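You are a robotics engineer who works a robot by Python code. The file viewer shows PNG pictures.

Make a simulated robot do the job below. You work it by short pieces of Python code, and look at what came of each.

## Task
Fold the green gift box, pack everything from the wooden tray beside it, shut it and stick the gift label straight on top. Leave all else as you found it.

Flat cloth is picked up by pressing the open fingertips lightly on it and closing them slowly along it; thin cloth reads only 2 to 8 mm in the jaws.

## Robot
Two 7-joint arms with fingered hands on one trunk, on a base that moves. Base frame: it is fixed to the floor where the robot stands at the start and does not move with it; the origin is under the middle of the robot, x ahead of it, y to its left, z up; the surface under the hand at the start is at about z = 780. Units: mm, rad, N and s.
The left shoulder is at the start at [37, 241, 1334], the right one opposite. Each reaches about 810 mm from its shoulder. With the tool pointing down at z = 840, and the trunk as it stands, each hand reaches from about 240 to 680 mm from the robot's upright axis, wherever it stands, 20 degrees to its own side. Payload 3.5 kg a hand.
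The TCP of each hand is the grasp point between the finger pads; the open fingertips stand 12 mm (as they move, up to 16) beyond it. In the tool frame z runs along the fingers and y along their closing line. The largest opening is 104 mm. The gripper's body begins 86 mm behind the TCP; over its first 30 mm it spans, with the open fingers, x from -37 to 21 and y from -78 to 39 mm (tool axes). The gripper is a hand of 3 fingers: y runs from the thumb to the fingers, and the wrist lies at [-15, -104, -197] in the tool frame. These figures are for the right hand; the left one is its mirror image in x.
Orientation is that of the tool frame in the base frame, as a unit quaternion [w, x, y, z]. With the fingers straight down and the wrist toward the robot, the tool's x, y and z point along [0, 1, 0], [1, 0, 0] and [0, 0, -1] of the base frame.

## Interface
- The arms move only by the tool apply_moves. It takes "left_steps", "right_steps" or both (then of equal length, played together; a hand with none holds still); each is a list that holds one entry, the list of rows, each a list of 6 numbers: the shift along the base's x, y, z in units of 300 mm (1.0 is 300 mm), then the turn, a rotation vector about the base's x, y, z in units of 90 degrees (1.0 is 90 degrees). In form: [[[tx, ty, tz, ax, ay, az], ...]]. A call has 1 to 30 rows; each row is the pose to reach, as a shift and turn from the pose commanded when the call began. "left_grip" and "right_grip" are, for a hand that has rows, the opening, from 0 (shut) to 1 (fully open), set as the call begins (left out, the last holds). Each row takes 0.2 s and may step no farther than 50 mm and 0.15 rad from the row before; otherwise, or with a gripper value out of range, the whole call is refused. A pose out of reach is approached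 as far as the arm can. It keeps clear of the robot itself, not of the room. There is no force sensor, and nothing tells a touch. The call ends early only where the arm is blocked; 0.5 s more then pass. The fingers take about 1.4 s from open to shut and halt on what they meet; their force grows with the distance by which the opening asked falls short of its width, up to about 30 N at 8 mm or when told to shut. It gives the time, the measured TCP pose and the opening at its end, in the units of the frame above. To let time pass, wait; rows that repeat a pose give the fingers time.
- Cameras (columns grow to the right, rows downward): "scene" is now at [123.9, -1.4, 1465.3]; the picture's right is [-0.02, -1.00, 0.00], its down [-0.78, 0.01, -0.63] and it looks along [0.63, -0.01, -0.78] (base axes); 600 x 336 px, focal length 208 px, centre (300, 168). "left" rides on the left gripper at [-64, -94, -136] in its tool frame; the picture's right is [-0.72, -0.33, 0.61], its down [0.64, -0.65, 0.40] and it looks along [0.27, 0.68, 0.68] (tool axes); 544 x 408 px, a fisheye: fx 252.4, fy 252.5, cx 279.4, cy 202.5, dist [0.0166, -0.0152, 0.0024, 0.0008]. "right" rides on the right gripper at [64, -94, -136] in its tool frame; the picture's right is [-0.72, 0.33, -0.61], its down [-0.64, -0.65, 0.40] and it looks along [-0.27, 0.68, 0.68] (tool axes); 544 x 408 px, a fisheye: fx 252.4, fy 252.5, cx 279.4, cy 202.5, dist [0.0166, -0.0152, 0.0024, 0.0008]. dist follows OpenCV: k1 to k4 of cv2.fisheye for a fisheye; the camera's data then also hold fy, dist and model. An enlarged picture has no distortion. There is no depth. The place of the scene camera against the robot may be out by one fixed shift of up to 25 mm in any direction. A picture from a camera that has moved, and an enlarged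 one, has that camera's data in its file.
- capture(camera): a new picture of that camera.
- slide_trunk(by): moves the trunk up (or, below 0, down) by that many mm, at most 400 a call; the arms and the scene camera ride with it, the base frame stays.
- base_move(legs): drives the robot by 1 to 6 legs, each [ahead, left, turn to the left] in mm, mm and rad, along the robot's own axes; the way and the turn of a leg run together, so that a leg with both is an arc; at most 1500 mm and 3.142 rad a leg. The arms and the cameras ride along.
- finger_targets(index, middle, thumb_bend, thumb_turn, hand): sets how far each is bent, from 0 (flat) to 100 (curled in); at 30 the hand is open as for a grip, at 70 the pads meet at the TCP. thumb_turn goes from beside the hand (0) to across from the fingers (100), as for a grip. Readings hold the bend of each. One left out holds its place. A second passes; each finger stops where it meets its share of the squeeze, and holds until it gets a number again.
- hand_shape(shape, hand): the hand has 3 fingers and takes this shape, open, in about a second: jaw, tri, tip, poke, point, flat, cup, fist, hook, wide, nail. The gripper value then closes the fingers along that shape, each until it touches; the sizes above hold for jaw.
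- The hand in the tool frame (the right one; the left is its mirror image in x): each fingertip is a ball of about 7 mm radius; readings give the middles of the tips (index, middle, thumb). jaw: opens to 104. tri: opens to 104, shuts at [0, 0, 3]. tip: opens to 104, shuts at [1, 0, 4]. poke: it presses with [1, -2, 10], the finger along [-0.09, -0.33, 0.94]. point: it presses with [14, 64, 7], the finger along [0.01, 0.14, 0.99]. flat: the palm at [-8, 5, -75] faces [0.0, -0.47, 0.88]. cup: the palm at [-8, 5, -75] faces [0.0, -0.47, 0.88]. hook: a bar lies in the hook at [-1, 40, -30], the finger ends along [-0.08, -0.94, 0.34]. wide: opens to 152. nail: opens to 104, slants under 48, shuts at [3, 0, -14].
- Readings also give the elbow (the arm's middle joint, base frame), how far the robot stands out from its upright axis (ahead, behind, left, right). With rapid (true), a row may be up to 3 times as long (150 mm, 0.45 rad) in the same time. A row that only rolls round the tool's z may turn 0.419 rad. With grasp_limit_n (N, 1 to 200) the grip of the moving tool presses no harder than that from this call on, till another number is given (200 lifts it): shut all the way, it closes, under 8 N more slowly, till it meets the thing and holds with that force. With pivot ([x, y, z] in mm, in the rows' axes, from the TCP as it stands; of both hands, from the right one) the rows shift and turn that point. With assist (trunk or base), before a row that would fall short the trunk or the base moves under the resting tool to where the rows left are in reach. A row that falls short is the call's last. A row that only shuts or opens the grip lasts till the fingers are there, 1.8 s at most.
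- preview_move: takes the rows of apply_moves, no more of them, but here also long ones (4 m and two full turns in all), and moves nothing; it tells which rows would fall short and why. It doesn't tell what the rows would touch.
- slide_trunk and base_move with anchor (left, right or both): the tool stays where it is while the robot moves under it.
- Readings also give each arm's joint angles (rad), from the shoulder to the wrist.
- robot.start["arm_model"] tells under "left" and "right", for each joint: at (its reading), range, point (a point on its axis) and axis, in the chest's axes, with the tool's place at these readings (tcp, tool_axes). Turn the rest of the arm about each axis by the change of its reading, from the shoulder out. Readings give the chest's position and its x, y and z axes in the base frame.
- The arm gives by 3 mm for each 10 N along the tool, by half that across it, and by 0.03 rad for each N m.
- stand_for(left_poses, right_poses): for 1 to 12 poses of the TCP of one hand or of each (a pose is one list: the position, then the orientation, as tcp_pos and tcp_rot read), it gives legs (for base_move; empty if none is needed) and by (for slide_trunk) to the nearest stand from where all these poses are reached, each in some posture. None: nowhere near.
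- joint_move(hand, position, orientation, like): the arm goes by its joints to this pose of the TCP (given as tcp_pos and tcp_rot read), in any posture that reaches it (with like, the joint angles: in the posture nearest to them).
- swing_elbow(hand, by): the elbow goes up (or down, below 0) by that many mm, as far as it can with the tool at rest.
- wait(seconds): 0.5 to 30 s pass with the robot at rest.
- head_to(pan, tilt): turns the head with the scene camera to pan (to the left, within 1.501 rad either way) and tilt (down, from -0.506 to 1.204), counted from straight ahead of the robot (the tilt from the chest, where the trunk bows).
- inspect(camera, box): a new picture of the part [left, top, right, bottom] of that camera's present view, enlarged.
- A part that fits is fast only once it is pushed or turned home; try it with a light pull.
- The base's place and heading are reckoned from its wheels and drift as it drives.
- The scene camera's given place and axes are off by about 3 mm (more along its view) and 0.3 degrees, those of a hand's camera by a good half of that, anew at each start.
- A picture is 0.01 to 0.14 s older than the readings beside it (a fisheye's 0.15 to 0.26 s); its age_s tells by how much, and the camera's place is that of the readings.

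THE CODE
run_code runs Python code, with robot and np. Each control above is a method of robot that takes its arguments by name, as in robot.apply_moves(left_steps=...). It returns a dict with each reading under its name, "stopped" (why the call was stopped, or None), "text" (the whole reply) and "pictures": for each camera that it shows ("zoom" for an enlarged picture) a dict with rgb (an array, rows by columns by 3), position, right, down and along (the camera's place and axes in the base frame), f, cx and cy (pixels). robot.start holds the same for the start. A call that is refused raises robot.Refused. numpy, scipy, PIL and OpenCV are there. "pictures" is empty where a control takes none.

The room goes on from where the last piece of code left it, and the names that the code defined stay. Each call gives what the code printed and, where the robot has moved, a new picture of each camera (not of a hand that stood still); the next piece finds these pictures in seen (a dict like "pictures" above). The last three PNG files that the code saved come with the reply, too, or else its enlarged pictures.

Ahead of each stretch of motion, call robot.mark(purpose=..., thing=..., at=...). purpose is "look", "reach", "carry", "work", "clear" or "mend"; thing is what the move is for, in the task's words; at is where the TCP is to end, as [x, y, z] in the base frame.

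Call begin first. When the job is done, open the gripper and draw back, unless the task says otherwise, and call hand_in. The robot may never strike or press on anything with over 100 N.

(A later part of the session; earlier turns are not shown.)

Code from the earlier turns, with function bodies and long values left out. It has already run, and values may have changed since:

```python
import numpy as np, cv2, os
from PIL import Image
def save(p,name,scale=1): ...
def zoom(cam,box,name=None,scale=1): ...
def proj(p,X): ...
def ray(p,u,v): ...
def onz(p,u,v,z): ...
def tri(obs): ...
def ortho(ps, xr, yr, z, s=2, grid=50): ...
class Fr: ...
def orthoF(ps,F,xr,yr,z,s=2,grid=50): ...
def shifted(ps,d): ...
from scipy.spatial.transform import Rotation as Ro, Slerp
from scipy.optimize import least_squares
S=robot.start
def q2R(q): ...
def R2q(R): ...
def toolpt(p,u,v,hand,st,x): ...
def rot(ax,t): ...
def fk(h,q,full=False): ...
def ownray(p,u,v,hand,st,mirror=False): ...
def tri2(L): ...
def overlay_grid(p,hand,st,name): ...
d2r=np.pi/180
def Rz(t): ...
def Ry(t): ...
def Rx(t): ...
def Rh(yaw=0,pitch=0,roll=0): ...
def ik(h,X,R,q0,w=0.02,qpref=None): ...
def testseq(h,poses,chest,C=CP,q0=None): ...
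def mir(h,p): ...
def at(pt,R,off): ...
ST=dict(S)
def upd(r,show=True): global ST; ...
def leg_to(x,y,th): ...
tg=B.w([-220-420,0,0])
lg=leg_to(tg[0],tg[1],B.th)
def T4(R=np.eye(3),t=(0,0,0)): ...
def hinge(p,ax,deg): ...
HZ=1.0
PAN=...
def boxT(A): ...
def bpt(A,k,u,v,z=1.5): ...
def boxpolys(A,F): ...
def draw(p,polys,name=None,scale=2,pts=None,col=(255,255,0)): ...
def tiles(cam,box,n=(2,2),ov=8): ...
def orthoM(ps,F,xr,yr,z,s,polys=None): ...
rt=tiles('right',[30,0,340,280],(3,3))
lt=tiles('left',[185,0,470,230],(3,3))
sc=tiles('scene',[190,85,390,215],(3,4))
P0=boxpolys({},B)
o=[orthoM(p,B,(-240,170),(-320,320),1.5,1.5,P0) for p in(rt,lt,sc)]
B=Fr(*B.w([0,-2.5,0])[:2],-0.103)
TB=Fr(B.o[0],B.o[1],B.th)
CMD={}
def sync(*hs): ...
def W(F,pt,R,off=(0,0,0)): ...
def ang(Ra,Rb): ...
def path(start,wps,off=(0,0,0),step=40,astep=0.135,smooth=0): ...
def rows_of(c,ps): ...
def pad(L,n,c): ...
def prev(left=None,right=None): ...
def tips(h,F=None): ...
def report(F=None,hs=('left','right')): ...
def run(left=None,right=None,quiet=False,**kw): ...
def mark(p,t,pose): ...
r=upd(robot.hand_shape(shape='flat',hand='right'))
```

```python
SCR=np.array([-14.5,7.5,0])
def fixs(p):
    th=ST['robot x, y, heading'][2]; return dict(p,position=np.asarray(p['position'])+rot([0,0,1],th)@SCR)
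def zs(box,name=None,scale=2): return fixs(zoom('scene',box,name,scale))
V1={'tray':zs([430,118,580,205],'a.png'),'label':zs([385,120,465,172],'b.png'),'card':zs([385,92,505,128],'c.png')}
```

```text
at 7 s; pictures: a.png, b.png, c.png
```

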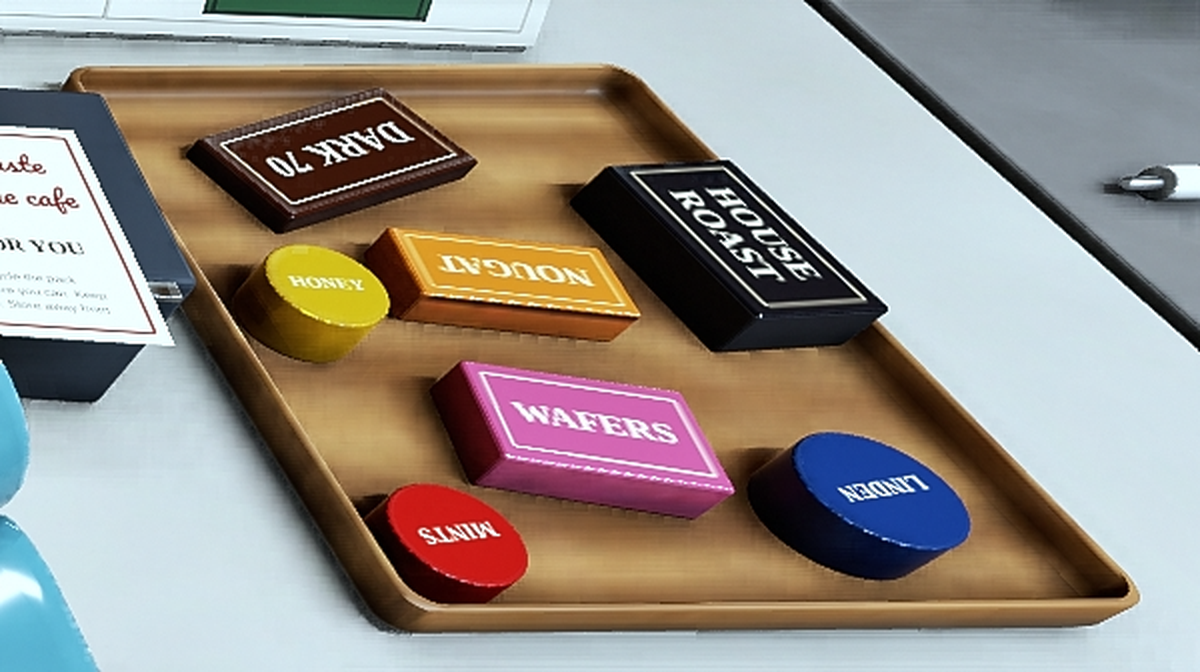

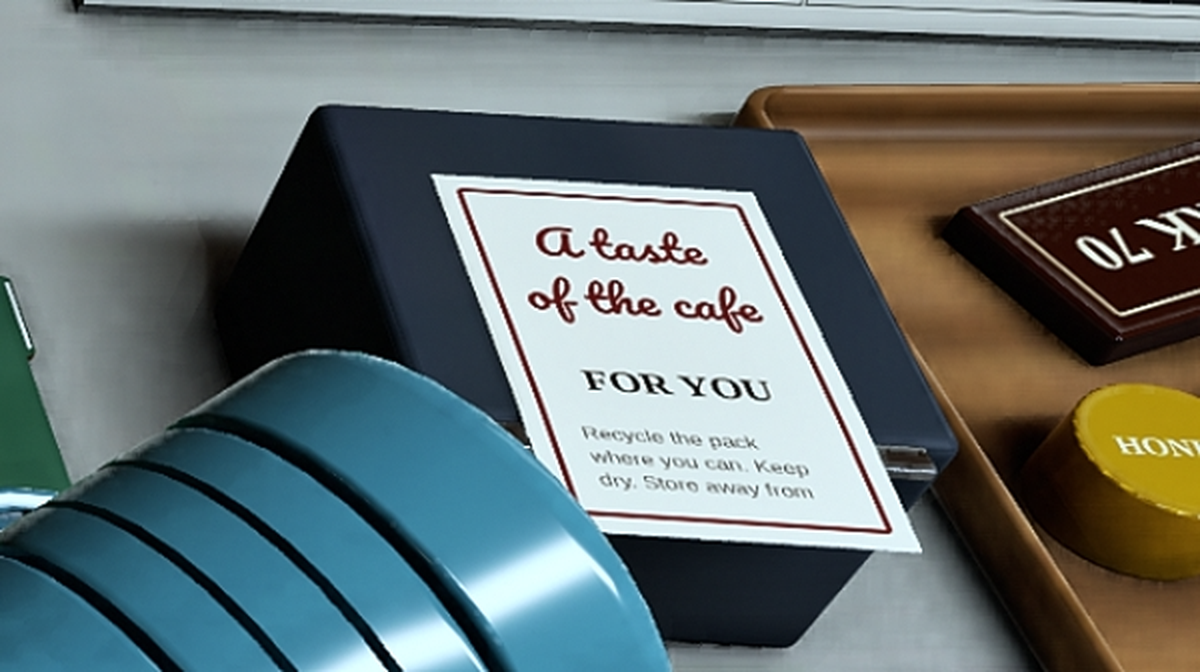

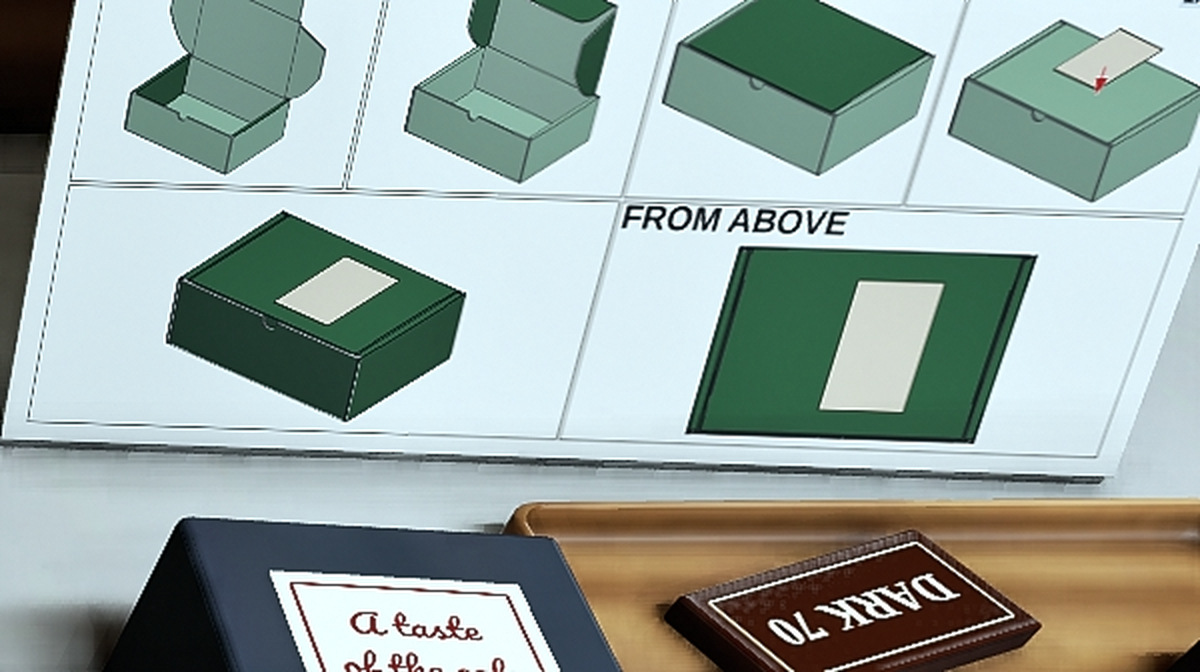

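```python
p=V1['label']; c0=onz(p,792/2,647/2,780)
for z in(850,855,860,865): print(z,TB.l(onz(p,957/2,452/2,z)).round(),TB.l(c0).round(),[TB.l(onz(p,u/2,v/2,z)).round().tolist() for u,v in((320,104),(800,130),(430,173),(753,193),(922,553))])
p=V1['card']; print('card',TB.l(onz(p,1,221,780)).round(),TB.l(onz(p,555,240,780)).round())
Hh=cv2.getPerspectiveTransform(np.float32([[740,247],[1037,255],[974,442],[686,433]]),np.float32([[83,129],[83,-129],[-83,-129],[-83,129]]))
print('label on card',cv2.perspectiveTransform(np.float32([[[858,281],[944,283],[903,412],[820,409]]]),Hh).round(1))
def seg(a,b,ra,rb,n=6): return [(np.array(a,float)+(np.array(b,float)-a)*t,ra+(rb-ra)*t) for t in np.linspace(0,1,n)]
def handsph(h,tp=None):
    tp=mir(h,tp if tp is not None else ST[h+'_fingertips']); o={}
    for nm,mcp,tip,L in(('index',(11,28,-78),tp[0],86),('middle',(-11,30,-80),tp[1],96)):
        mcp=np.array(mcp,float); d=tip-mcp; l=np.linalg.norm(d); bul=0.75*np.sqrt(max(0,(L/2)**2-(l/2)**2)); nrm=np.array([0,d[2],-d[1]])/l
        mid=mcp+d*0.52+nrm*bul; o[nm]=seg(mcp,mid,10,8.5)+seg(mid,tip,8.5,7,7)[1:]
    c=np.array([8,-34,-104.]); o['thumb']=seg(c,c+(tp[2]-c)*0.5,18,14,4)+seg(c+(tp[2]-c)*0.5,tp[2],12,7,8)[1:]
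    o['palm']=seg((-12,18,-88),(-12,-45,-125),16,26,5)+seg((8,18,-88),(2,-45,-125),16,26,5)
    o['wrist']=[(np.array([-15,-72,-154.]),47),(np.array([-15,-104,-197.]),64)]
    o['cam']=[(np.array([66,-100,-142.]),21),(np.array([42,-85,-145.]),12)]
    return {k:(mir(h,np.array([s[0] for s in v])),np.array([s[1] for s in v])) for k,v in o.items()}
OBS={'table':((-219,-1000,-24),(396,305,0)),'disp':((-72,-445,0),(50,-320,84)),'card':((130,-730,0),(260,-330,290)),'wall':((400,-1500,-700),(500,400,1500)),'tray':((-200,-745,0),(120,-465,35))}
def dbox(P,lo,hi):
    d=np.maximum(np.array(lo)-P,P-np.array(hi)); return np.linalg.norm(np.maximum(d,0),axis=1)+np.minimum(d.max(1),0)
def dpoly(P,poly,T):
    L=(P-T[:3,3])@T[:3,:3]; V=np.array(poly,float); A=V;Bv=np.roll(V,-1,0); E=Bv-A
    w=L[:,None,:2]-A[None]; t=np.clip((w*E).sum(2)/(E*E).sum(1),0,1); d2=np.linalg.norm(w-t[...,None]*E,axis=2).min(1)
    y=L[:,1:2];x=L[:,0:1]; cond=((A[:,1]>y)!=(Bv[:,1]>y))&(x<E[:,0]*(y-A[:,1])/np.where(E[:,1]==0,1e-9,E[:,1])+A[:,0]); ins=cond.sum(1)%2==1
    return np.hypot(np.where(ins,0,d2),L[:,2]-0.8)-0.8
def clear(h,pose,A=None,F=None,tp=None,thr=6,other=None,skip=()):
    out={};sp=handsph(h,tp)
    T=boxT(A) if A is not None else {}
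    for part,(C,r) in sp.items():
        Pw=pose[0]+C@pose[1].T; Pt=TB.l(Pw)
        for k,(lo,hi) in OBS.items():
            d=(dbox(Pt,lo,hi)-r).min()
            if d<thr: out[part+'/'+k]=round(float(d),1)
        if A is not None:
            Pl=(F or B).l(Pw)
            for k in PAN:
                if k[0]=='s' or k in skip: continue
                d=(dpoly(Pl,PAN[k],T[k])-r).min()
                if d<thr: out[part+'/'+k]=round(float(d),1)
        if other is not None:
            oh='left' if h=='right' else 'right'
            for p2,(C2,r2) in handsph(oh,other[1] if len(other)==2 and isinstance(other[0],tuple) else None).items():
                op=other[0] if isinstance(other[0],tuple) else other
                Q=op[0]+C2@op[1].T; d=(np.linalg.norm(Pw[:,None]-Q[None],axis=2)-r[:,None]-r2[None]).min()
                if d<thr+12: out[part+'/o_'+p2]=round(float(d),1)
    return out
def clearpath(h,L,A=None,F=None,other=None,**k):
    res={}
    for i,pz in enumerate(L):
        Ai=A[i] if isinstance(A,list) else A
        o=(other[min(i,len(other)-1)] if isinstance(other,list) else other)
        for kk,d in clear(h,pz,Ai,F,other=o,**k).items():
            if kk not in res or d<res[kk][0]: res[kk]=(d,i)
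    print(h,'clearance',res); return res
MT={h:mir(h,[-11,105.4,-18.6]) for h in('left','right')}
RL=Rh(-38,-3)
L1=path(CMD['left'],[W(B,[-80,25,35],RL,MT['left']),W(B,[-66,0,14],RL,MT['left'])+(25,),W(B,[-66,0,6],RL,MT['left'])+(4,)],MT['left'])
B2=Fr(*B.w([-180,0,0])[:2],B.th)
L2=path(L1[-1],[W(B,[-72,0,6],RL,MT['left']),W(B2,[-60,0,6],RL,MT['left'])+(22,),W(B2,[-66,0,6],RL,MT['left'])],MT['left'])
RR=Rh(48,8)
R1=path(CMD['right'],[W(B2,[190,-225,55],RR,MT['right'])],MT['right'],step=25)
clearpath('left',L1+L2,other=R1);clearpath('right',R1)
prev(left=L1+L2,right=R1)
```

```text
850 [ -77. -450.   70.] [ -77. -450.    0.] [[44.0, -348.0, 70.0], [32.0, -464.0, 70.0], [18.0, -366.0, 70.0], [9.0, -442.0, 70.0], [-106.0, -429.0, 70.0]]
855 [ -81. -445.   75.] [ -77. -450.    0.] [[38.0, -344.0, 75.0], [26.0, -459.0, 75.0], [12.0, -362.0, 75.0], [4.0, -437.0, 75.0], [-110.0, -424.0, 75.0]]
860 [ -86. -440.   80.] [ -77. -450.    0.] [[32.0, -340.0, 80.0], [20.0, -453.0, 80.0], [7.0, -358.0, 80.0], [-2.0, -432.0, 80.0], [-114.0, -419.0, 80.0]]
865 [ -90. -435.   85.] [ -77. -450.    0.] [[26.0, -336.0, 85.0], [15.0, -448.0, 85.0], [1.0, -354.0, 85.0], [-7.0, -427.0, 85.0], [-118.0, -414.0, 85.0]]
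card [ 171. -346.    0.] [ 140. -764.    0.]
label on card [[[ 56.4  17.8]
  [ 56.8 -57.1]
  [-57.9 -57.8]
  [-57.5  16.3]]]
left clearance {'index/table': (1.0, 8), 'middle/table': (-1.0, 8)}
right clearance {}
19 rows; every row is in reach
left fingertips at the last pose, as now bent (base frame): [[437.0, 299.0, 788.0], [462.0, 307.0, 786.0], [391.0, 302.0, 817.0]]
right fingertips at the last pose, as now bent (base frame): [[668.0, 65.0, 832.0], [692.0, 57.0, 831.0], [612.0, 63.0, 853.0]]
at 7 s; pictures: scene
```

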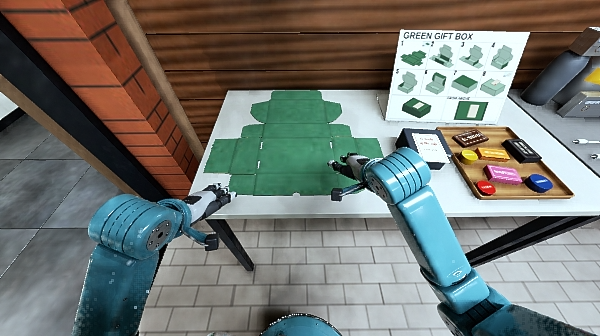

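```python
OBS['disp']=((-80,-466,0),(46,-333,72)); OBS['card']=((135,-770,0),(280,-340,290)); OBS['tray']=((-200,-790,0),(120,-475,35))
mark('reach','green gift box blank',L1[-1])
r=run(left=L1,right=R1)
```

```text
NOTE ["left joints allow a turn about the tool's z of: [2.269, -1.047]", "right joints allow a turn about the tool's z of: [3.491, -1.222]"]
left tcp [-157.2   55.7   -5.1] err [-0.7 -1.   2. ] 0.005 tips [[-90.1, -10.6, 11.9], [-65.8, -1.6, 9.5], [-137.4, -12.3, 39.4]] open 0.0 bend [1.0, 0.0, 70.0, 0.0] q [0.5, 0.22, -0.58, 1.84, 0.39, -1.39, 0.02] elbow [-431.  285.  107.]
right tcp [ -66.7 -293.5   23. ] err [-0.4 -0.2  1.1] 0.006 tips [[-14.6, -218.9, 56.9], [10.2, -223.9, 56.1], [-63.9, -230.0, 77.6]] open 0.0 bend [1.0, 0.0, 71.0, 0.0] q [0.64, 0.61, -0.26, 1.42, 1.2, -1.18, -0.77] elbow [-425. -414.  170.]
at 9 s; pictures: scene, right, left
```

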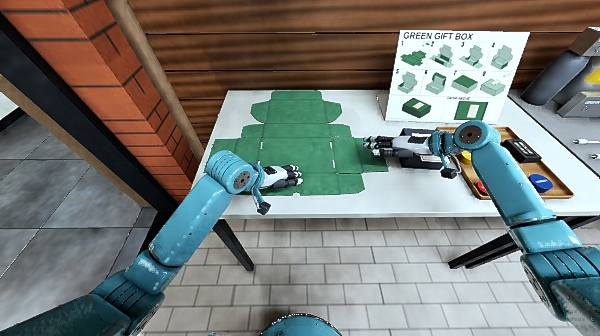

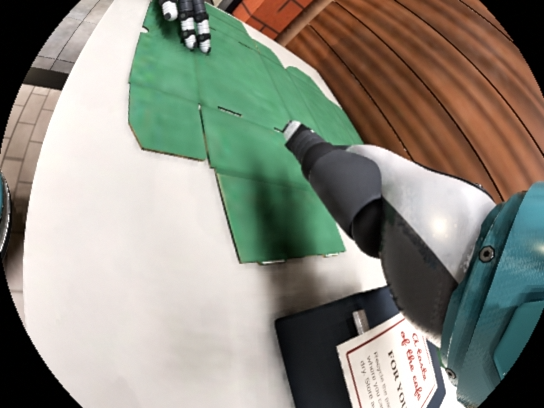

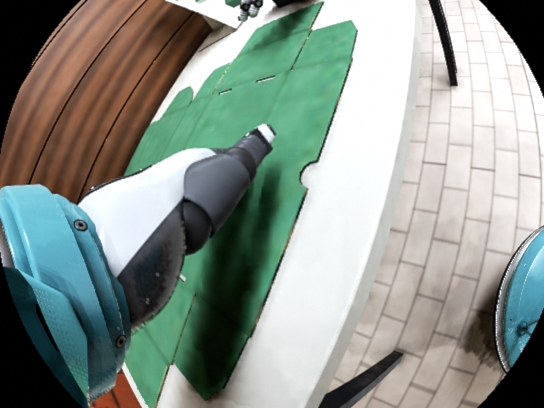

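```python
def run(left=None,right=None,quiet=False,**kw):
    n=max(len(left or[]),len(right or[]))
    Ls={h:pad(L,n,CMD[h]) for h,L in(('left',left),('right',right)) if L}
    nc=int(np.ceil(n/30)); bs=np.round(np.linspace(0,n,nc+1)).astype(int)
    for i,j in zip(bs[:-1],bs[1:]):
        a={h+'_steps':[rows_of(CMD[h],L[i:j])] for h,L in Ls.items()}
        r=upd(robot.apply_moves(**a,**kw),False)
        for h,L in Ls.items(): CMD[h]=L[j-1]
        extra=[l for l in r['text'].split('\n') if not l.startswith(('time','left_','right_','trunk travel','robot x','stands out','chest','head pan')) and 'joints allow' not in l]
        if extra: print('NOTE',extra)
        if r['stopped']:
            print('STOPPED',r['stopped']); report(); return r
    if not quiet: report(hs=list(Ls))
    return r
m=MT['left']
L2=path(CMD['left'],[W(B,[-66,0,4],RL,m),W(B,[-72,0,4],RL,m),W(B,[-85,0,4],RL,m),W(B,[-215,0,4],RL,m)+(22,),W(B2,[-55,0,5],RL,m)+(12,),W(B2,[-66,0,5],RL,m)+(8,)],m)
mark('work','green gift box blank',L2[-1])
r=run(left=L2)
```

```text
left tcp [-337.3   55.9   -9.5] err [-0.8 -0.8 -1.4] 0.007 tips [[-268.8, -13.0, 10.0], [-246.7, -2.1, 4.2], [-317.2, -12.3, 34.6]] open 0.0 bend [0.0, 0.0, 70.0, 0.0] q [0.04, 0.37, -0.74, 2.39, 0.09, -1.47, 0.2] elbow [-570.  325.   95.]
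at 12 s; pictures: scene, left
```

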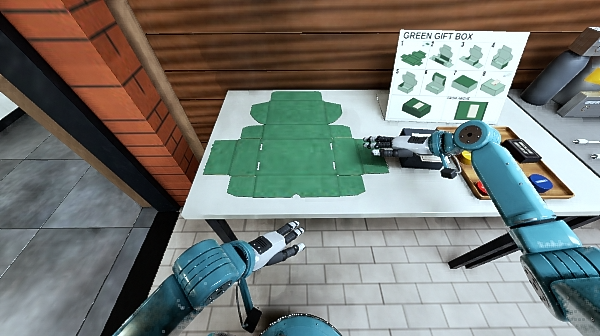

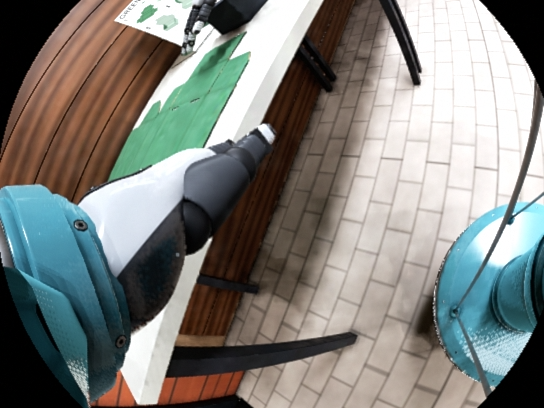

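```python
sc=[fixs(p) for p in tiles('scene',[190,85,390,215],(3,4))]
o=orthoM(sc,B,(-240,400),(-320,320),1.5,1.5,boxpolys({},B)); Image.fromarray(o).save('a.png')
p=zoom('left',[90,10,270,200],'b.png',2)
```

```text
at 12 s; pictures: a.png, b.png
```

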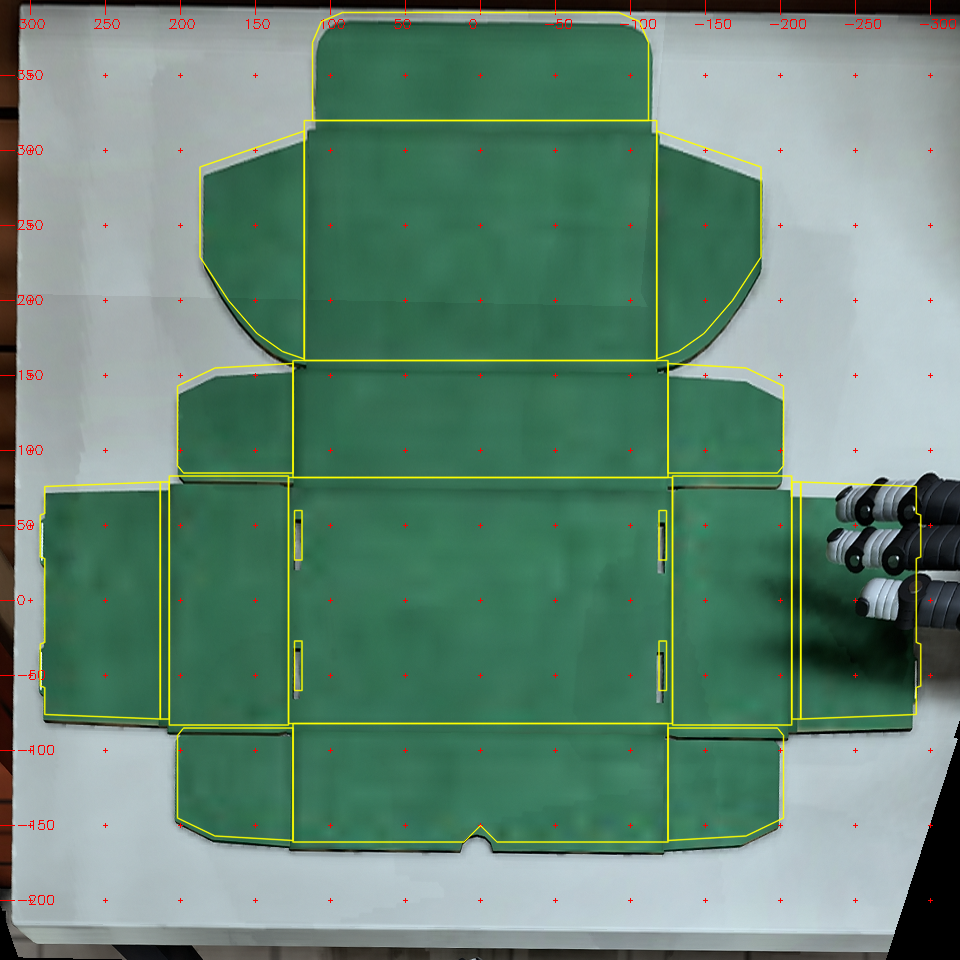

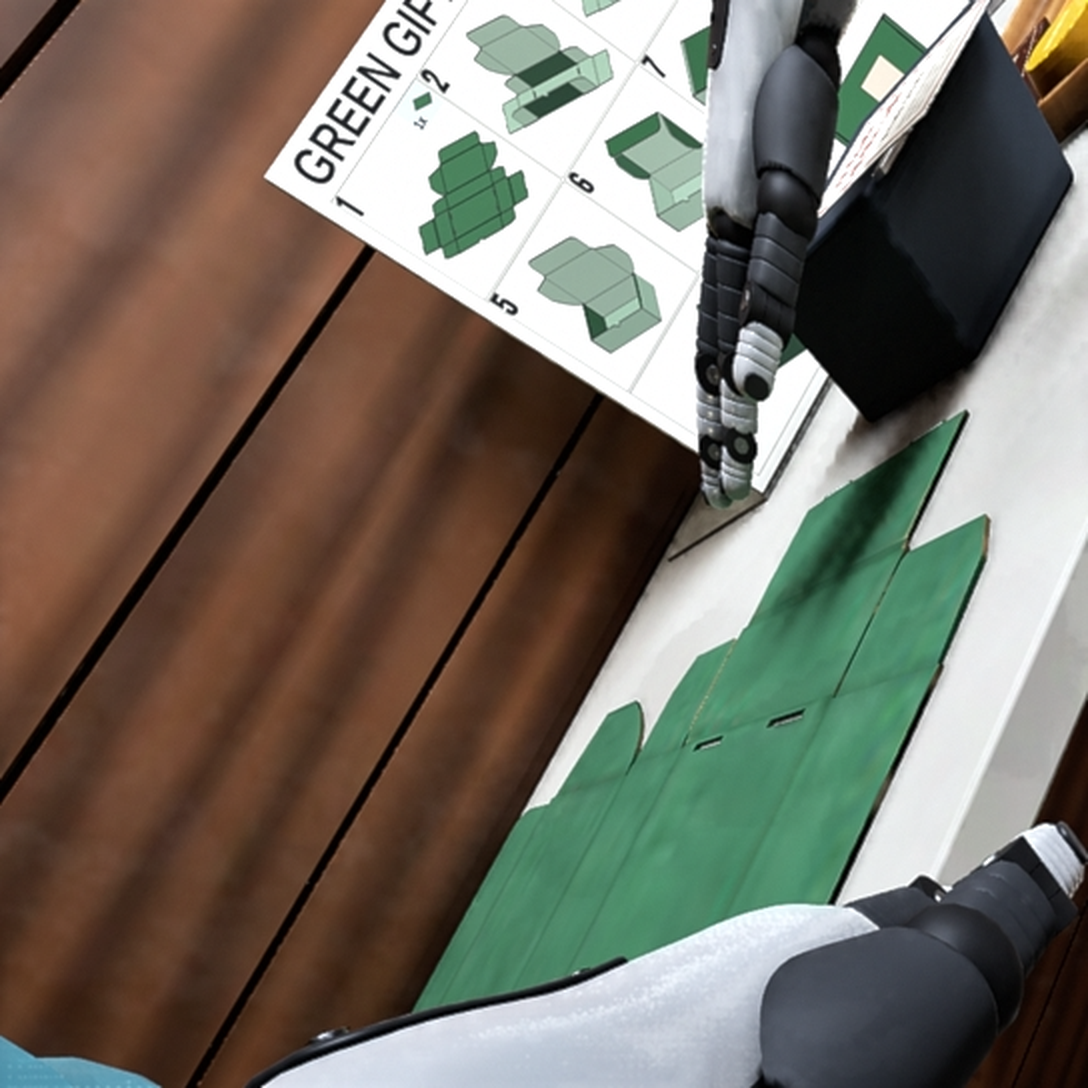

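```python
SG={'left':1,'right':-1}
def RH(h,yaw=0,pitch=0,roll=0):   # yaw>0: fingers toward the middle; roll>0: index side up
    s=SG[h]; return Rh(-s*yaw,pitch,-s*roll)
RD={h:RH(h,18,-3,12) for h in SG}
for h in SG: print(h,(RD[h]@mir(h,[[11,93,-20],[-11,105.4,-18.6]]).T).T.round(1))
L1=path(CMD['left'],[W(TB,[-235,20,40],RL,MT['left']),W(TB,[40,225,50],RD['left'],MT['left']),W(TB,[85,250,22],RD['left'],MT['left']),W(TB,[85,250,3],RD['left'],MT['left'])+(8,)],MT['left'])
R1=path(CMD['right'],[W(TB,[82,-250,30],RD['right'],MT['right'])+(12,),W(TB,[82,-250,3],RD['right'],MT['right'])+(8,)],MT['right'])
R1=[CMD['right']]*(len(L1)-len(R1))+R1
L2=path(L1[-1],[W(TB,[70,250,2],RD['left'],MT['left'])+(8,),W(TB,[-97,250,2],RD['left'],MT['left'])+(17,)],MT['left'])
R2=path(R1[-1],[W(TB,[67,-250,2],RD['right'],MT['right'])+(8,),W(TB,[-97,-250,2],RD['right'],MT['right'])+(17,)],MT['right'])
clearpath('left',L1+L2,other=R1+R2);clearpath('right',R1+R2)
r=prev(left=L1+L2,right=R1+R2)
if 'every row is in reach' in r['text']:
    mark('mend','green gift box blank',L1[-1]); r=run(left=L1,right=R1)
    zoom('right',[240,70,350,180],'a.png',1);zoom('left',[210,80,320,190],'b.png',1)
```

```text
left [[ 87.4 -35.3  17. ]
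 [105.4 -18.9  10.4]]
right [[ 87.4  35.3  17. ]
 [105.4  18.9  10.4]]
left clearance {'middle/table': (-3.5, 17)}
right clearance {'middle/table': (-5.1, 17), 'index/table': (2.7, 17)}
28 rows; every row is in reach
left fingertips at the last pose, as now bent (base frame): [[619.0, 525.0, 793.0], [636.0, 539.0, 783.0], [574.0, 518.0, 823.0]]
right fingertips at the last pose, as now bent (base frame): [[569.0, 62.0, 789.0], [585.0, 44.0, 782.0], [529.0, 77.0, 822.0]]
left tcp [-19.6 268.8  -5.8] err [ 0.8 -0.1  1.6] 0.006 tips [[69.9, 232.5, 16.5], [87.3, 248.1, 6.7], [25.8, 221.6, 46.3]] open 0.0 bend [0.0, 0.0, 70.0, 0.0] q [0.78, 0.4, -0.2, 1.16, 0.8, -1.21, -0.26] elbow [-373.  343.  168.]
right tcp [ -22.  -268.    -5.8] err [1.4 0.9 1.6] 0.005 tips [[65.0, -233.1, 12.6], [85.4, -248.1, 6.5], [24.8, -221.6, 46.0]] open 0.0 bend [1.0, 0.0, 71.0, 0.0] q [0.8, 0.44, -0.34, 1.19, 0.85, -1.16, -0.17] elbow [-375. -369.  173.]
at 16 s; pictures: scene, right, left, a.png, b.png
```

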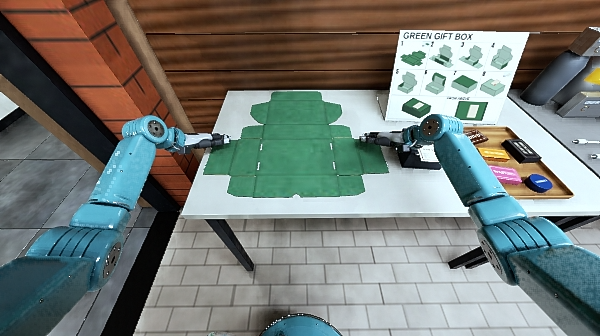

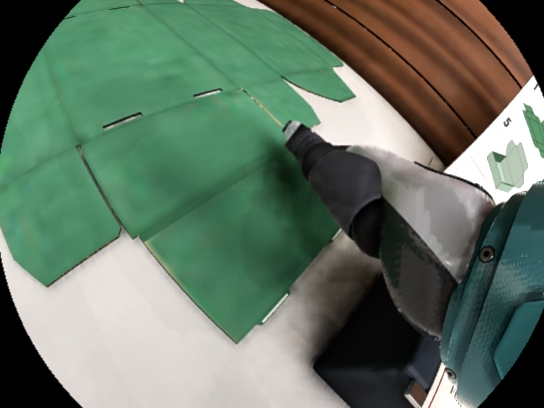

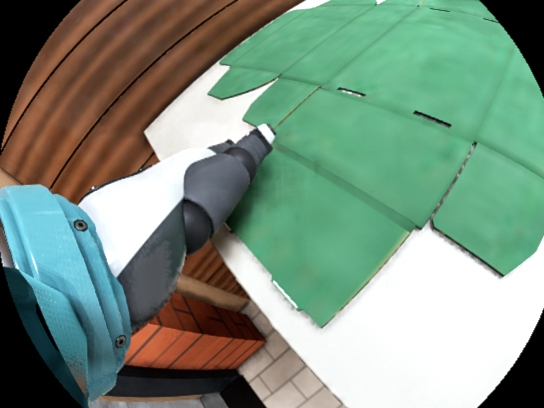

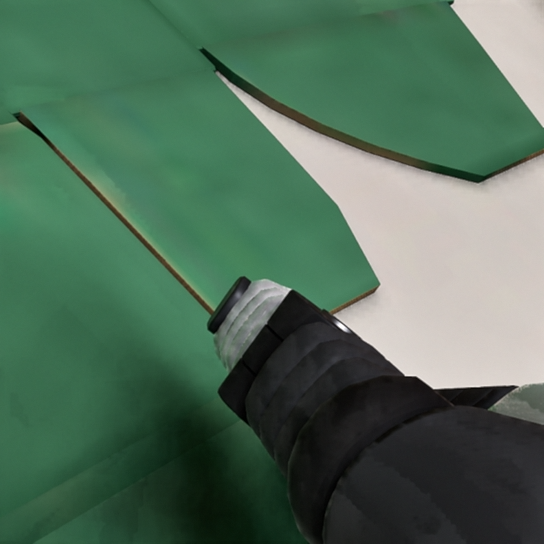

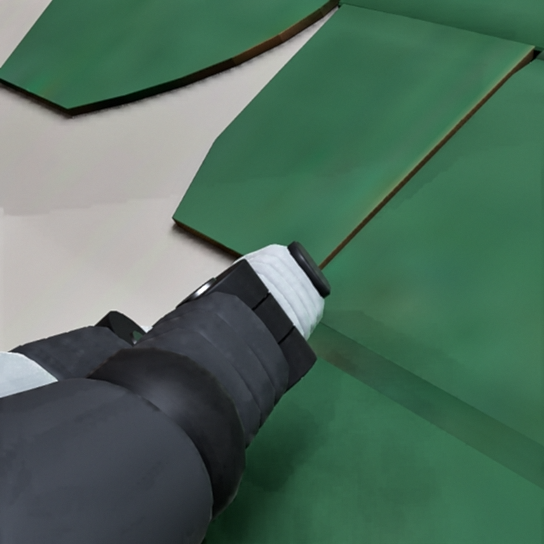

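```python
mark('work','green gift box blank',L2[-1]); r=run(left=L2,right=R2)
```

```text
left tcp [-201.4  268.2   -5.2] err [ 1.  -0.7  3.2] 0.007 tips [[-111.9, 231.9, 17.1], [-96.0, 248.3, 6.0], [-156.1, 220.9, 46.8]] open 0.0 bend [0.0, 0.0, 70.0, 0.0] q [0.1, 0.56, 0.02, 2.0, 0.82, -1.3, -0.01] elbow [-544.  396.  126.]
right tcp [-201.1 -267.4   -6.7] err [1.3 1.5 1.7] 0.014 tips [[-112.8, -231.8, 12.5], [-95.2, -247.9, 5.6], [-154.7, -221.0, 45.5]] open 0.0 bend [1.0, 0.0, 71.0, 0.0] q [0.13, 0.67, -0.13, 2.01, 0.82, -1.19, 0.12] elbow [-539. -431.  143.]
at 19 s; pictures: scene, right, left
```

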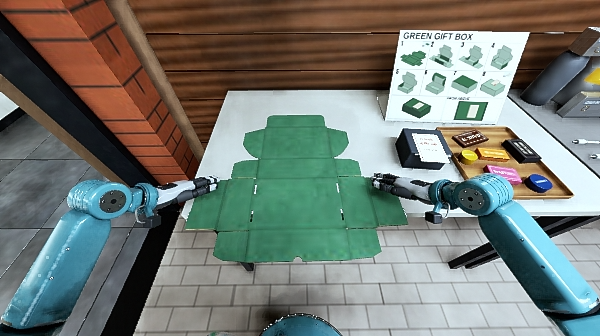

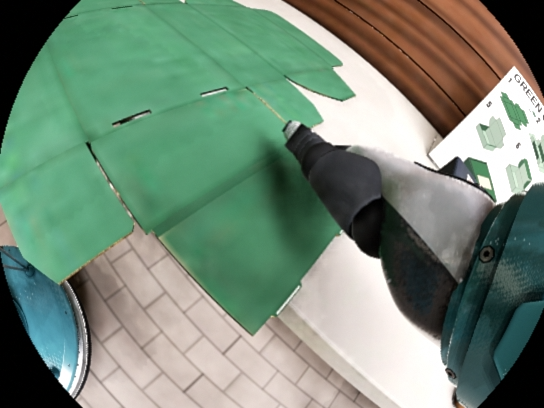

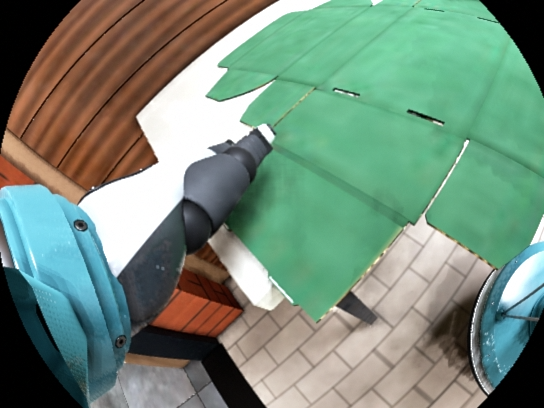

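```python
from scipy.ndimage import map_coordinates, gaussian_filter
TH=2.6; HZ=1.3
def green(p):
    if '_g' not in p:
        im=np.asarray(p['rgb']).astype(float); g=(im[...,1]-np.maximum(im[...,0],im[...,2]))/(im[...,1]+12)
        p['_g']=gaussian_filter(np.clip(g/0.16,0,1),0.8)
    return p['_g']
EDG=[]
for k,P in PAN.items():
    if k[0] in'sB': continue
    P=np.array(P,float); ar=np.sum(P[:,0]*np.roll(P[:,1],-1)-np.roll(P[:,0],-1)*P[:,1])
    for i in range(len(P)):
        a_,b_=P[i],P[(i+1)%len(P)]; l=np.linalg.norm(b_-a_)
        if l<22 or (k[0]=='W' and i>=3 and i<6): continue
        e=(b_-a_)/l; n=np.array([e[1],-e[0]])*np.sign(ar)
        for t in np.linspace(5,l-5,max(2,int(l/9))): EDG.append((k,a_+e*t,e,n))
EK=[e[0] for e in EDG]; EP=np.array([np.r_[e[1],TH,1] for e in EDG]); EE=np.array([np.r_[e[2],0,0] for e in EDG]); EN=np.array([np.r_[e[3],0,0] for e in EDG])
def edgepts(A,F):
    T=boxT(A); M=np.array([T[k] for k in EK]); f=lambda X:np.einsum('nij,nj->ni',M,X)[:,:3]
    return F.w(f(EP)),f(EE)@F.R.T,f(EN)@F.R.T,M[:,:3,2]@F.R.T
def boxpolys(A,F):
    T=boxT(A); return {k:F.w((np.c_[np.array(P,float),np.full(len(P),TH/2),np.ones(len(P))]@T[k].T)[:,:3]) for k,P in PAN.items()}
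def fitbox(ps,A,F,free,rng=(10,5,2.5,2),camfix=None,x0=None,verbose=True,use=None):
    names=list(free); x=np.zeros(len(names)) if x0 is None else np.array(x0,float)
    def mk(x):
        d=dict(zip(names,x)); A2=dict(A)
        for k,v in d.items():
            if k in PAN: A2[k]=A.get(k,0)+v
        if 'tilt' in d or 'roll' in d or 'z' in d:
            A2['M']=T4(t=(0,0,d.get('z',0)))@hinge([A.get('piv',-40),0,0],[0,-1,0],d.get('tilt',0))@hinge([0,0,0],[1,0,0],d.get('roll',0))@A.get('M',np.eye(4))
        o=F.w([d.get('u',0),d.get('v',0),0]); F2=Fr(o[0],o[1],F.th+d.get('th',0)*d2r)
        return A2,F2,([camfix(p,d) for p in ps] if camfix else ps)
    def side(p,P,Nz): return np.where((((np.asarray(p['position'])-P)*Nz).sum(1)>0)[:,None],P,P-Nz*TH)
    for rg in rng:
        A2,F2,qs=mk(x); P,E,N,Nz=edgepts(A2,F2); obs=[]
        for p,q in zip(ps,qs):
            Ps=side(q,P,Nz); uv=proj(q,Ps); e=proj(q,Ps+E)-uv; n0=proj(q,Ps+N)-uv; e/=np.linalg.norm(e,axis=1)[:,None]; n=np.c_[e[:,1],-e[:,0]]; dn=(n*n0).sum(1); n*=np.sign(dn)[:,None]
            sc_=q['f']/np.linalg.norm(Ps-q['position'],axis=1); h,w=p['rgb'].shape[:2]
            ok=np.isfinite(uv).all(1)&(uv[:,0]>8)&(uv[:,0]<w-8)&(uv[:,1]>8)&(uv[:,1]<h-8)&(np.abs(dn)>0.15*sc_)
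            if use is not None: ok&=np.array([k in use for k in EK])
            idx=np.where(ok)[0]; ts=np.linspace(-1,1,41)
            I=[];U=[]
            for i in idx:
                R_=rg*sc_[i]+2; pts=uv[i]+ts[:,None]*R_*n[i]; g=map_coordinates(green(p),[pts[:,1]-0.5,pts[:,0]-0.5],order=1,mode='nearest')
                c=np.where((g[:-1]>0.5)&(g[1:]<=0.5))[0]
                if len(c)==1 and g[0]>0.7 and g[-1]<0.25:
                    j=c[0]; I.append(i);U.append(pts[j]+(pts[j+1]-pts[j])*(g[j]-0.5)/(g[j]-g[j+1]))
            obs.append((np.array(I,int),np.array(U).reshape(-1,2),n[I],sc_[I]))
        def res(x):
            A2,F2,qs=mk(x); P,E,N,Nz=edgepts(A2,F2)
            return np.concatenate([((proj(q,side(q,P[I],Nz[I]))-U)*n).sum(1)/s for q,(I,U,n,s) in zip(qs,obs) if len(I)]+[x*0.02])
        so=least_squares(res,x,loss='cauchy',f_scale=max(0.6,rg/4),x_scale=1.0); x=so.x
    A2,F2,qs=mk(x); rr=res(x)[:-len(x)]
    if verbose:
        cnt={}
        for I,*_ in obs:
            for i in I: cnt[EK[i]]=cnt.get(EK[i],0)+1
        print('fit n',len(rr),'med',np.median(np.abs(rr)).round(2),'delta',dict(zip(names,x.round(2).tolist())),'| pose in TB',TB.l(F2.o)[:2].round(1),round((F2.th-TB.th)/d2r,2),{k:round(float(v),1) for k,v in A2.items() if k in PAN},cnt)
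    return A2,F2,dict(zip(names,x))
def tag(ps,c): return [dict(p,cam=c) for p in ps]
sc=tag([fixs(p) for p in tiles('scene',[180,105,415,270],(3,4))],'s'); rt=tag(tiles('right',[0,0,370,350],(3,3)),'r'); lt=tag(tiles('left',[190,0,544,340],(3,3)),'l')
B2=Fr(*TB.w([-178,0,0])[:2],TB.th)
for ps in(sc,rt,lt): A_,F_,d=fitbox(ps,{},B2,['u','v','th','F','z'])
```

```text
fit n 242 med 0.25 delta {'u': -0.94, 'v': 1.45, 'th': 0.02, 'F': 0.79, 'z': -2.53} | pose in TB [-178.9    1.5] 0.02 {'F': 0.8} {'lid': 7, 'tuck': 35, 'WL': 24, 'KeL': 16, 'SL': 4, 'IL': 27, 'F': 34, 'FeL': 13, 'WR': 24, 'KeR': 17, 'SR': 3, 'IR': 24, 'FeR': 14}
fit n 273 med 0.33 delta {'u': -1.09, 'v': -2.26, 'th': 0.17, 'F': -5.8, 'z': 1.65} | pose in TB [-179.1   -2.3] 0.17 {'F': -5.8} {'K': 3, 'KeL': 36, 'SL': 4, 'IL': 36, 'WL': 34, 'F': 1, 'lid': 8, 'tuck': 54, 'FeR': 21, 'KeR': 25, 'SR': 5, 'IR': 31, 'WR': 15}
fit n 174 med 0.25 delta {'u': 2.43, 'v': -2.61, 'th': 0.16, 'F': 1.09, 'z': -5.45} | pose in TB [-175.6   -2.6] 0.16 {'F': 1.1} {'lid': 5, 'tuck': 33, 'KeL': 15, 'WL': 14, 'WR': 18, 'IL': 24, 'K': 2, 'KeR': 23, 'FeL': 16, 'SL': 2, 'SR': 2, 'IR': 20}
at 19 s; pictures: 166_zoom.png, 167_zoom.png, 168_zoom.png
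```

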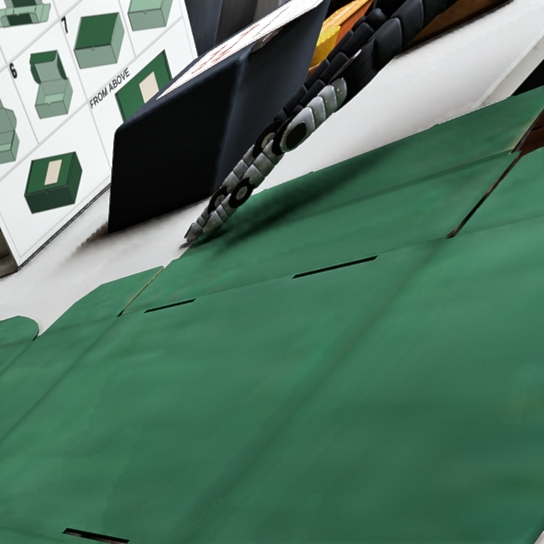

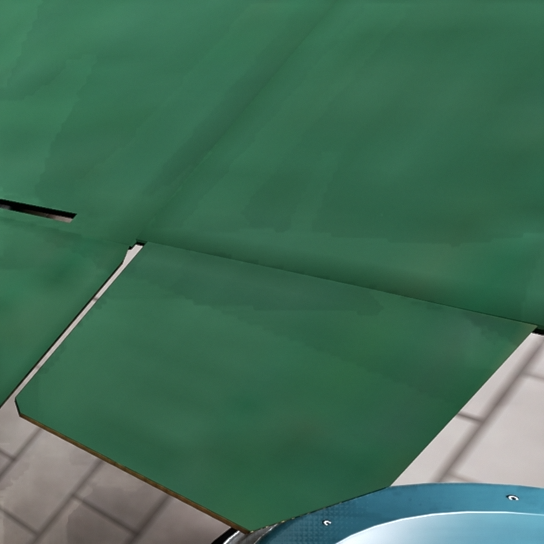

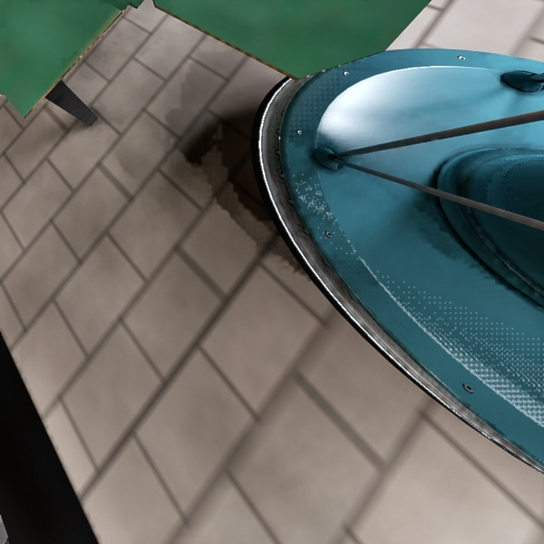

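```python
def hush(): Image.fromarray(np.zeros((2,2,3),np.uint8)).save('z.png')
def applycal(p,c):
    M=np.array([p['right'],p['down'],p['along']],float).T
    M2=M@Ro.from_rotvec(np.array(c[3:6])*d2r).as_matrix()
    return dict(p,position=np.asarray(p['position'])+np.array(c[:3])@(np.eye(3) if p.get('cam')=='s' else p.get('Rt',np.eye(3)).T),right=M2[:,0],down=M2[:,1],along=M2[:,2])
# rotation offsets are expressed in the unzoomed camera's axes
CAL={'s':np.zeros(6),'r':np.zeros(6),'l':np.zeros(6)}
HC={'r':np.array([[-0.72,0.33,-0.61],[-0.64,-0.65,0.40],[-0.27,0.68,0.68]]).T}
def applycal(p,c):
    Rt=p['Rt']; dR=Rt@Ro.from_rotvec(np.array(c[3:6])*d2r).as_matrix()@Rt.T
    return dict(p,position=np.asarray(p['position'])+Rt@np.array(c[:3]),right=dR@p['right'],down=dR@p['down'],along=dR@p['along'])
def Rt_of(c): return rot([0,0,1],ST['robot x, y, heading'][2]) if c=='s' else q2R(ST[{'r':'right','l':'left'}[c]+'_tcp_rot'])
allp=[dict(p,Rt=Rt_of(p['cam'])) for p in sc+rt+lt]
for p in allp: green(p)
sig={'s':[8,8,8,.3,.3,.3],'r':[1.7,1.7,1.7,.2,.2,.2],'l':[1.7,1.7,1.7,.2,.2,.2]}
PRI=0.02
def camfix(p,d):
    c=p['cam']; return applycal(p,[d[f'{c}{i}']*sig[c][i]*0.02/1.5 for i in range(6)])
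nm=['u','v','th','F']+[f'{c}{i}' for c in'srl' for i in range(6)]
A_,F_,d=fitbox(allp,{},B2,nm,camfix=camfix,verbose=False)
for c in'srl': CAL[c]=np.array([d[f'{c}{i}']*sig[c][i]*0.02/1.5 for i in range(6)]); print(c,CAL[c].round(2))
print(TB.l(F_.o),(F_.th-TB.th)/d2r,A_)
def cal(p,cam):
    c=cam[0]; p=dict(fixs(p) if c=='s' else p,cam=c,Rt=Rt_of(c)); return applycal(p,CAL[c])
def Z(cam,box,name=None,scale=2): return cal(zoom(cam,box,name,scale),cam)
def TL(cam,box,n=(2,2)): return [cal(p,cam) for p in tiles(cam,box,n)]
p1=Z('scene',[190,165,232,200]); p2=Z('scene',[360,162,402,197])
Image.fromarray(np.hstack([draw(p1,None,scale=1,pts=tips('left')),draw(p2,None,scale=1,pts=tips('right'))])).save('a.png')
```

```text
s [ 5.06 -2.94  4.05 -0.06  0.15  0.1 ]
r [ 0.08  4.04  0.6   0.06 -0.07  0.09]
l [-0.15 -0.09 -5.46 -0.02  0.03  0.01]
[-175.08347024   -1.65048756    0.        ] 0.14510465057036828 {'F': np.float64(1.1810037207093482)}
at 19 s; pictures: a.png
```

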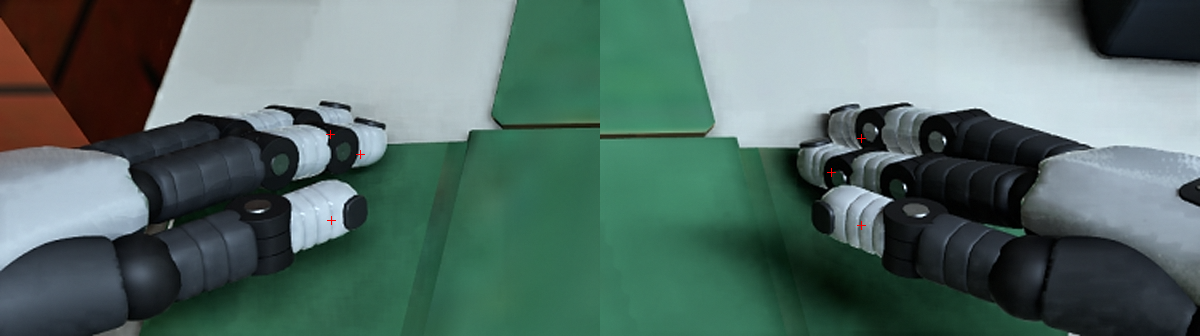

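```python
CAL['s'][0]-=3
B=Fr(*TB.w([-178.2,-1.5,0])[:2],TB.th+0.1*d2r)
ml,mr=MT['left'],MT['right']
RLh=RH('left',38,-3,10)
L1=path(CMD['left'],[W(B,[84,245,28],RD['left'],ml)+(20,),W(B,[30,160,55],RH('left',28,-3,10),ml),W(B,[-62,25,35],RLh,ml),W(B,[-68,10,14],RLh,ml)+(15,),W(B,[-68,10,-1],RLh,ml)+(3,)],ml)
RRw=RH('right',42,4,0)
R1=path(CMD['right'],[W(B,[88,-248,30],RD['right'],mr)+(20,),W(B,[150,-240,45],RH('right',32,0,5),mr)+(25,),W(B,[205,-218,28],RRw,mr)+(22,)],mr)
At={'M':hinge([-41,0,0],[0,-1,0],12)}
clearpath('left',L1,{},B,other=R1);clearpath('right',R1,{},B); print(clear('right',R1[-1],At,B,thr=15))
r=prev(left=L1,right=R1)
if 'every row is in reach' in r['text']:
    mark('work','green gift box: tip the lid up off the table',L1[-1]); r=run(left=L1,right=R1)
```

```text
left clearance {'middle/base': (-6.4, 16), 'middle/F': (2.3, 16), 'index/F': (1.3, 16), 'index/base': (3.6, 16)}
right clearance {}
{'thumb/KeR': 11.8}
17 rows; every row is in reach
left fingertips at the last pose, as now bent (base frame): [[441.0, 306.0, 789.0], [463.0, 315.0, 778.0], [396.0, 315.0, 818.0]]
right fingertips at the last pose, as now bent (base frame): [[688.0, 73.0, 809.0], [710.0, 63.0, 809.0], [639.0, 73.0, 832.0]]
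left tcp [-158.3   62.5   -9. ] err [ 2.  -1.8  2.9] 0.015 tips [[-87.2, -2.6, 14.1], [-63.6, 6.2, 6.9], [-133.3, 1.5, 42.6]] open 0.0 bend [0.0, 0.0, 70.0, 0.0] q [-0.02, 0.39, -0.56, 2.38, 0.34, -1.38, 0.15] elbow [-407.  335.   98.]
right tcp [ 120.2 -278.4    1.9] err [-0.2  0.9 -0.2] 0.006 tips [[181.1, -210.3, 29.7], [203.9, -216.2, 29.2], [132.4, -213.0, 52.9]] open 0.0 bend [1.0, 0.0, 71.0, 0.0] q [0.67, 0.58, -0.35, 1.4, 1.06, -1.13, -0.6] elbow [-235. -403.  169.]
at 23 s; pictures: scene, right, left
```

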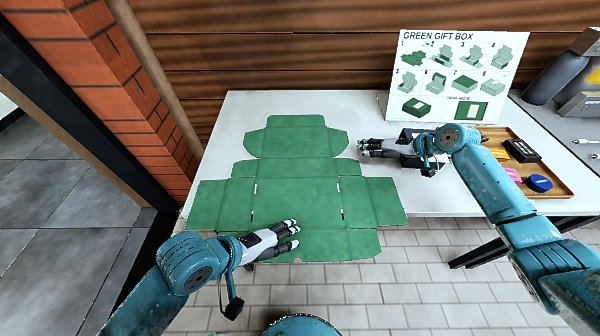

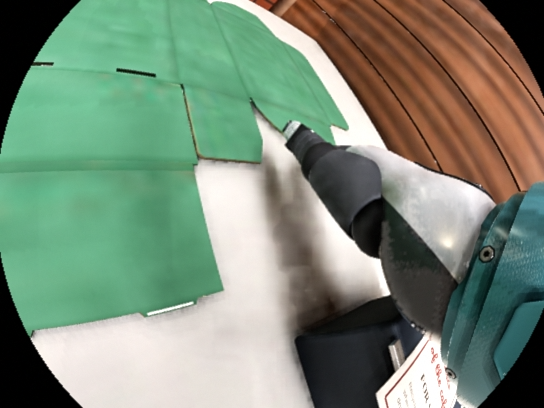

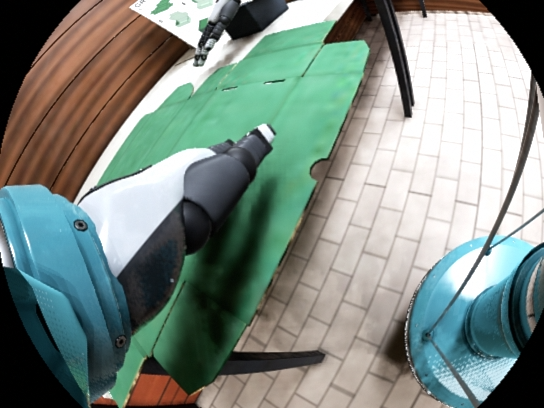

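```python
print(ST['left_fingertips'],ST['right_fingertips'])
sc=TL('scene',[180,105,415,270],(3,4)); rt=TL('right',[0,0,370,350],(3,3))
A_,F_,d=fitbox(sc+rt,{'piv':-41},B,['u','v','th','tilt','K','lid','F'])
p=Z('right',[130,40,350,200],'a.png',1)
```

```text
[[-11.9, 95.1, -25.1], [10.4, 108.5, -22.1], [-41.3, 55.2, -47.4]] [[9.5, 92.5, -21.7], [-10.1, 105.4, -20.2], [40.1, 56.2, -47.5]]
fit n 399 med 0.43 delta {'u': 0.29, 'v': -1.06, 'th': 0.13, 'tilt': 1.08, 'K': -1.4, 'lid': 0.02, 'F': -3.08} | pose in TB [-177.9   -2.6] 0.23 {'K': -1.4, 'lid': 0.0, 'F': -3.1} {'WL': 35, 'KeL': 39, 'SL': 9, 'IL': 71, 'base': 8, 'F': 31, 'FeL': 1, 'tuck': 59, 'WR': 17, 'KeR': 32, 'SR': 5, 'IR': 68, 'FeR': 15, 'K': 2, 'lid': 7}
at 23 s; pictures: a.png
```

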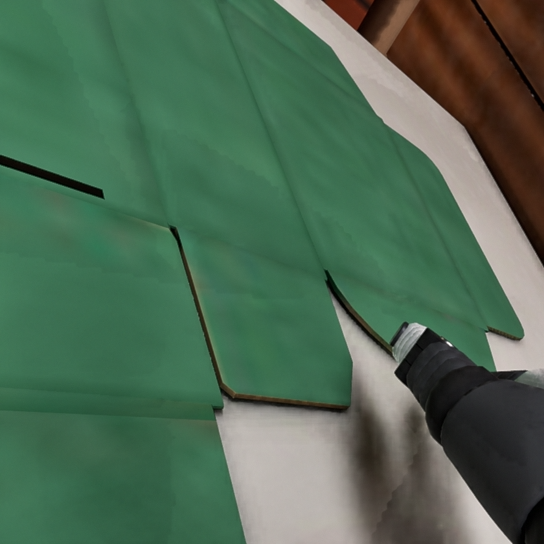

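```python
L1=path(CMD['left'],[W(B,[-70,10,-11],RLh,ml)+(3.5,)],ml)
mark('work','green gift box: tip the lid up off the table',L1[-1]); r=run(left=L1)
print(ST['left_fingertips'])
sc=TL('scene',[180,105,415,270],(3,4)); rt=TL('right',[0,0,370,350],(3,3))
A_,F_,d=fitbox(sc+rt,{'piv':-41},B,['u','v','th','tilt','K','lid','F'],rng=(20,10,5,2.5,2),x0=[0,-1,0,6,-3,-1,-2])
p=Z('right',[60,0,380,240]); draw(p,boxpolys(A_,F_),'a.png',1)
```

```text
left tcp [-159.4   61.6  -17.5] err [ 2.9 -2.7  4.4] 0.028 tips [[-88.5, -3.2, 6.9], [-64.9, 6.0, -0.0], [-134.9, 1.0, 34.8]] open 0.0 bend [0.0, 0.0, 70.0, 0.0] q [-0.04, 0.39, -0.56, 2.36, 0.32, -1.33, 0.14] elbow [-412.  335.   96.]
[[-11.9, 95.1, -25.1], [10.7, 108.2, -22.3], [-41.3, 55.2, -47.4]]
fit n 282 med 0.55 delta {'u': -0.77, 'v': -0.6, 'th': 0.35, 'tilt': 17.9, 'K': -6.04, 'lid': -16.38, 'F': -5.97} | pose in TB [-179.    -2.1] 0.45 {'K': -6.0, 'lid': -16.4, 'F': -6.0} {'KeL': 16, 'WL': 1, 'SL': 6, 'IL': 47, 'base': 12, 'F': 32, 'FeL': 1, 'lid': 31, 'KeR': 37, 'WR': 1, 'SR': 3, 'IR': 70, 'FeR': 15, 'tuck': 10}
at 24 s; pictures: scene, left, a.png
```

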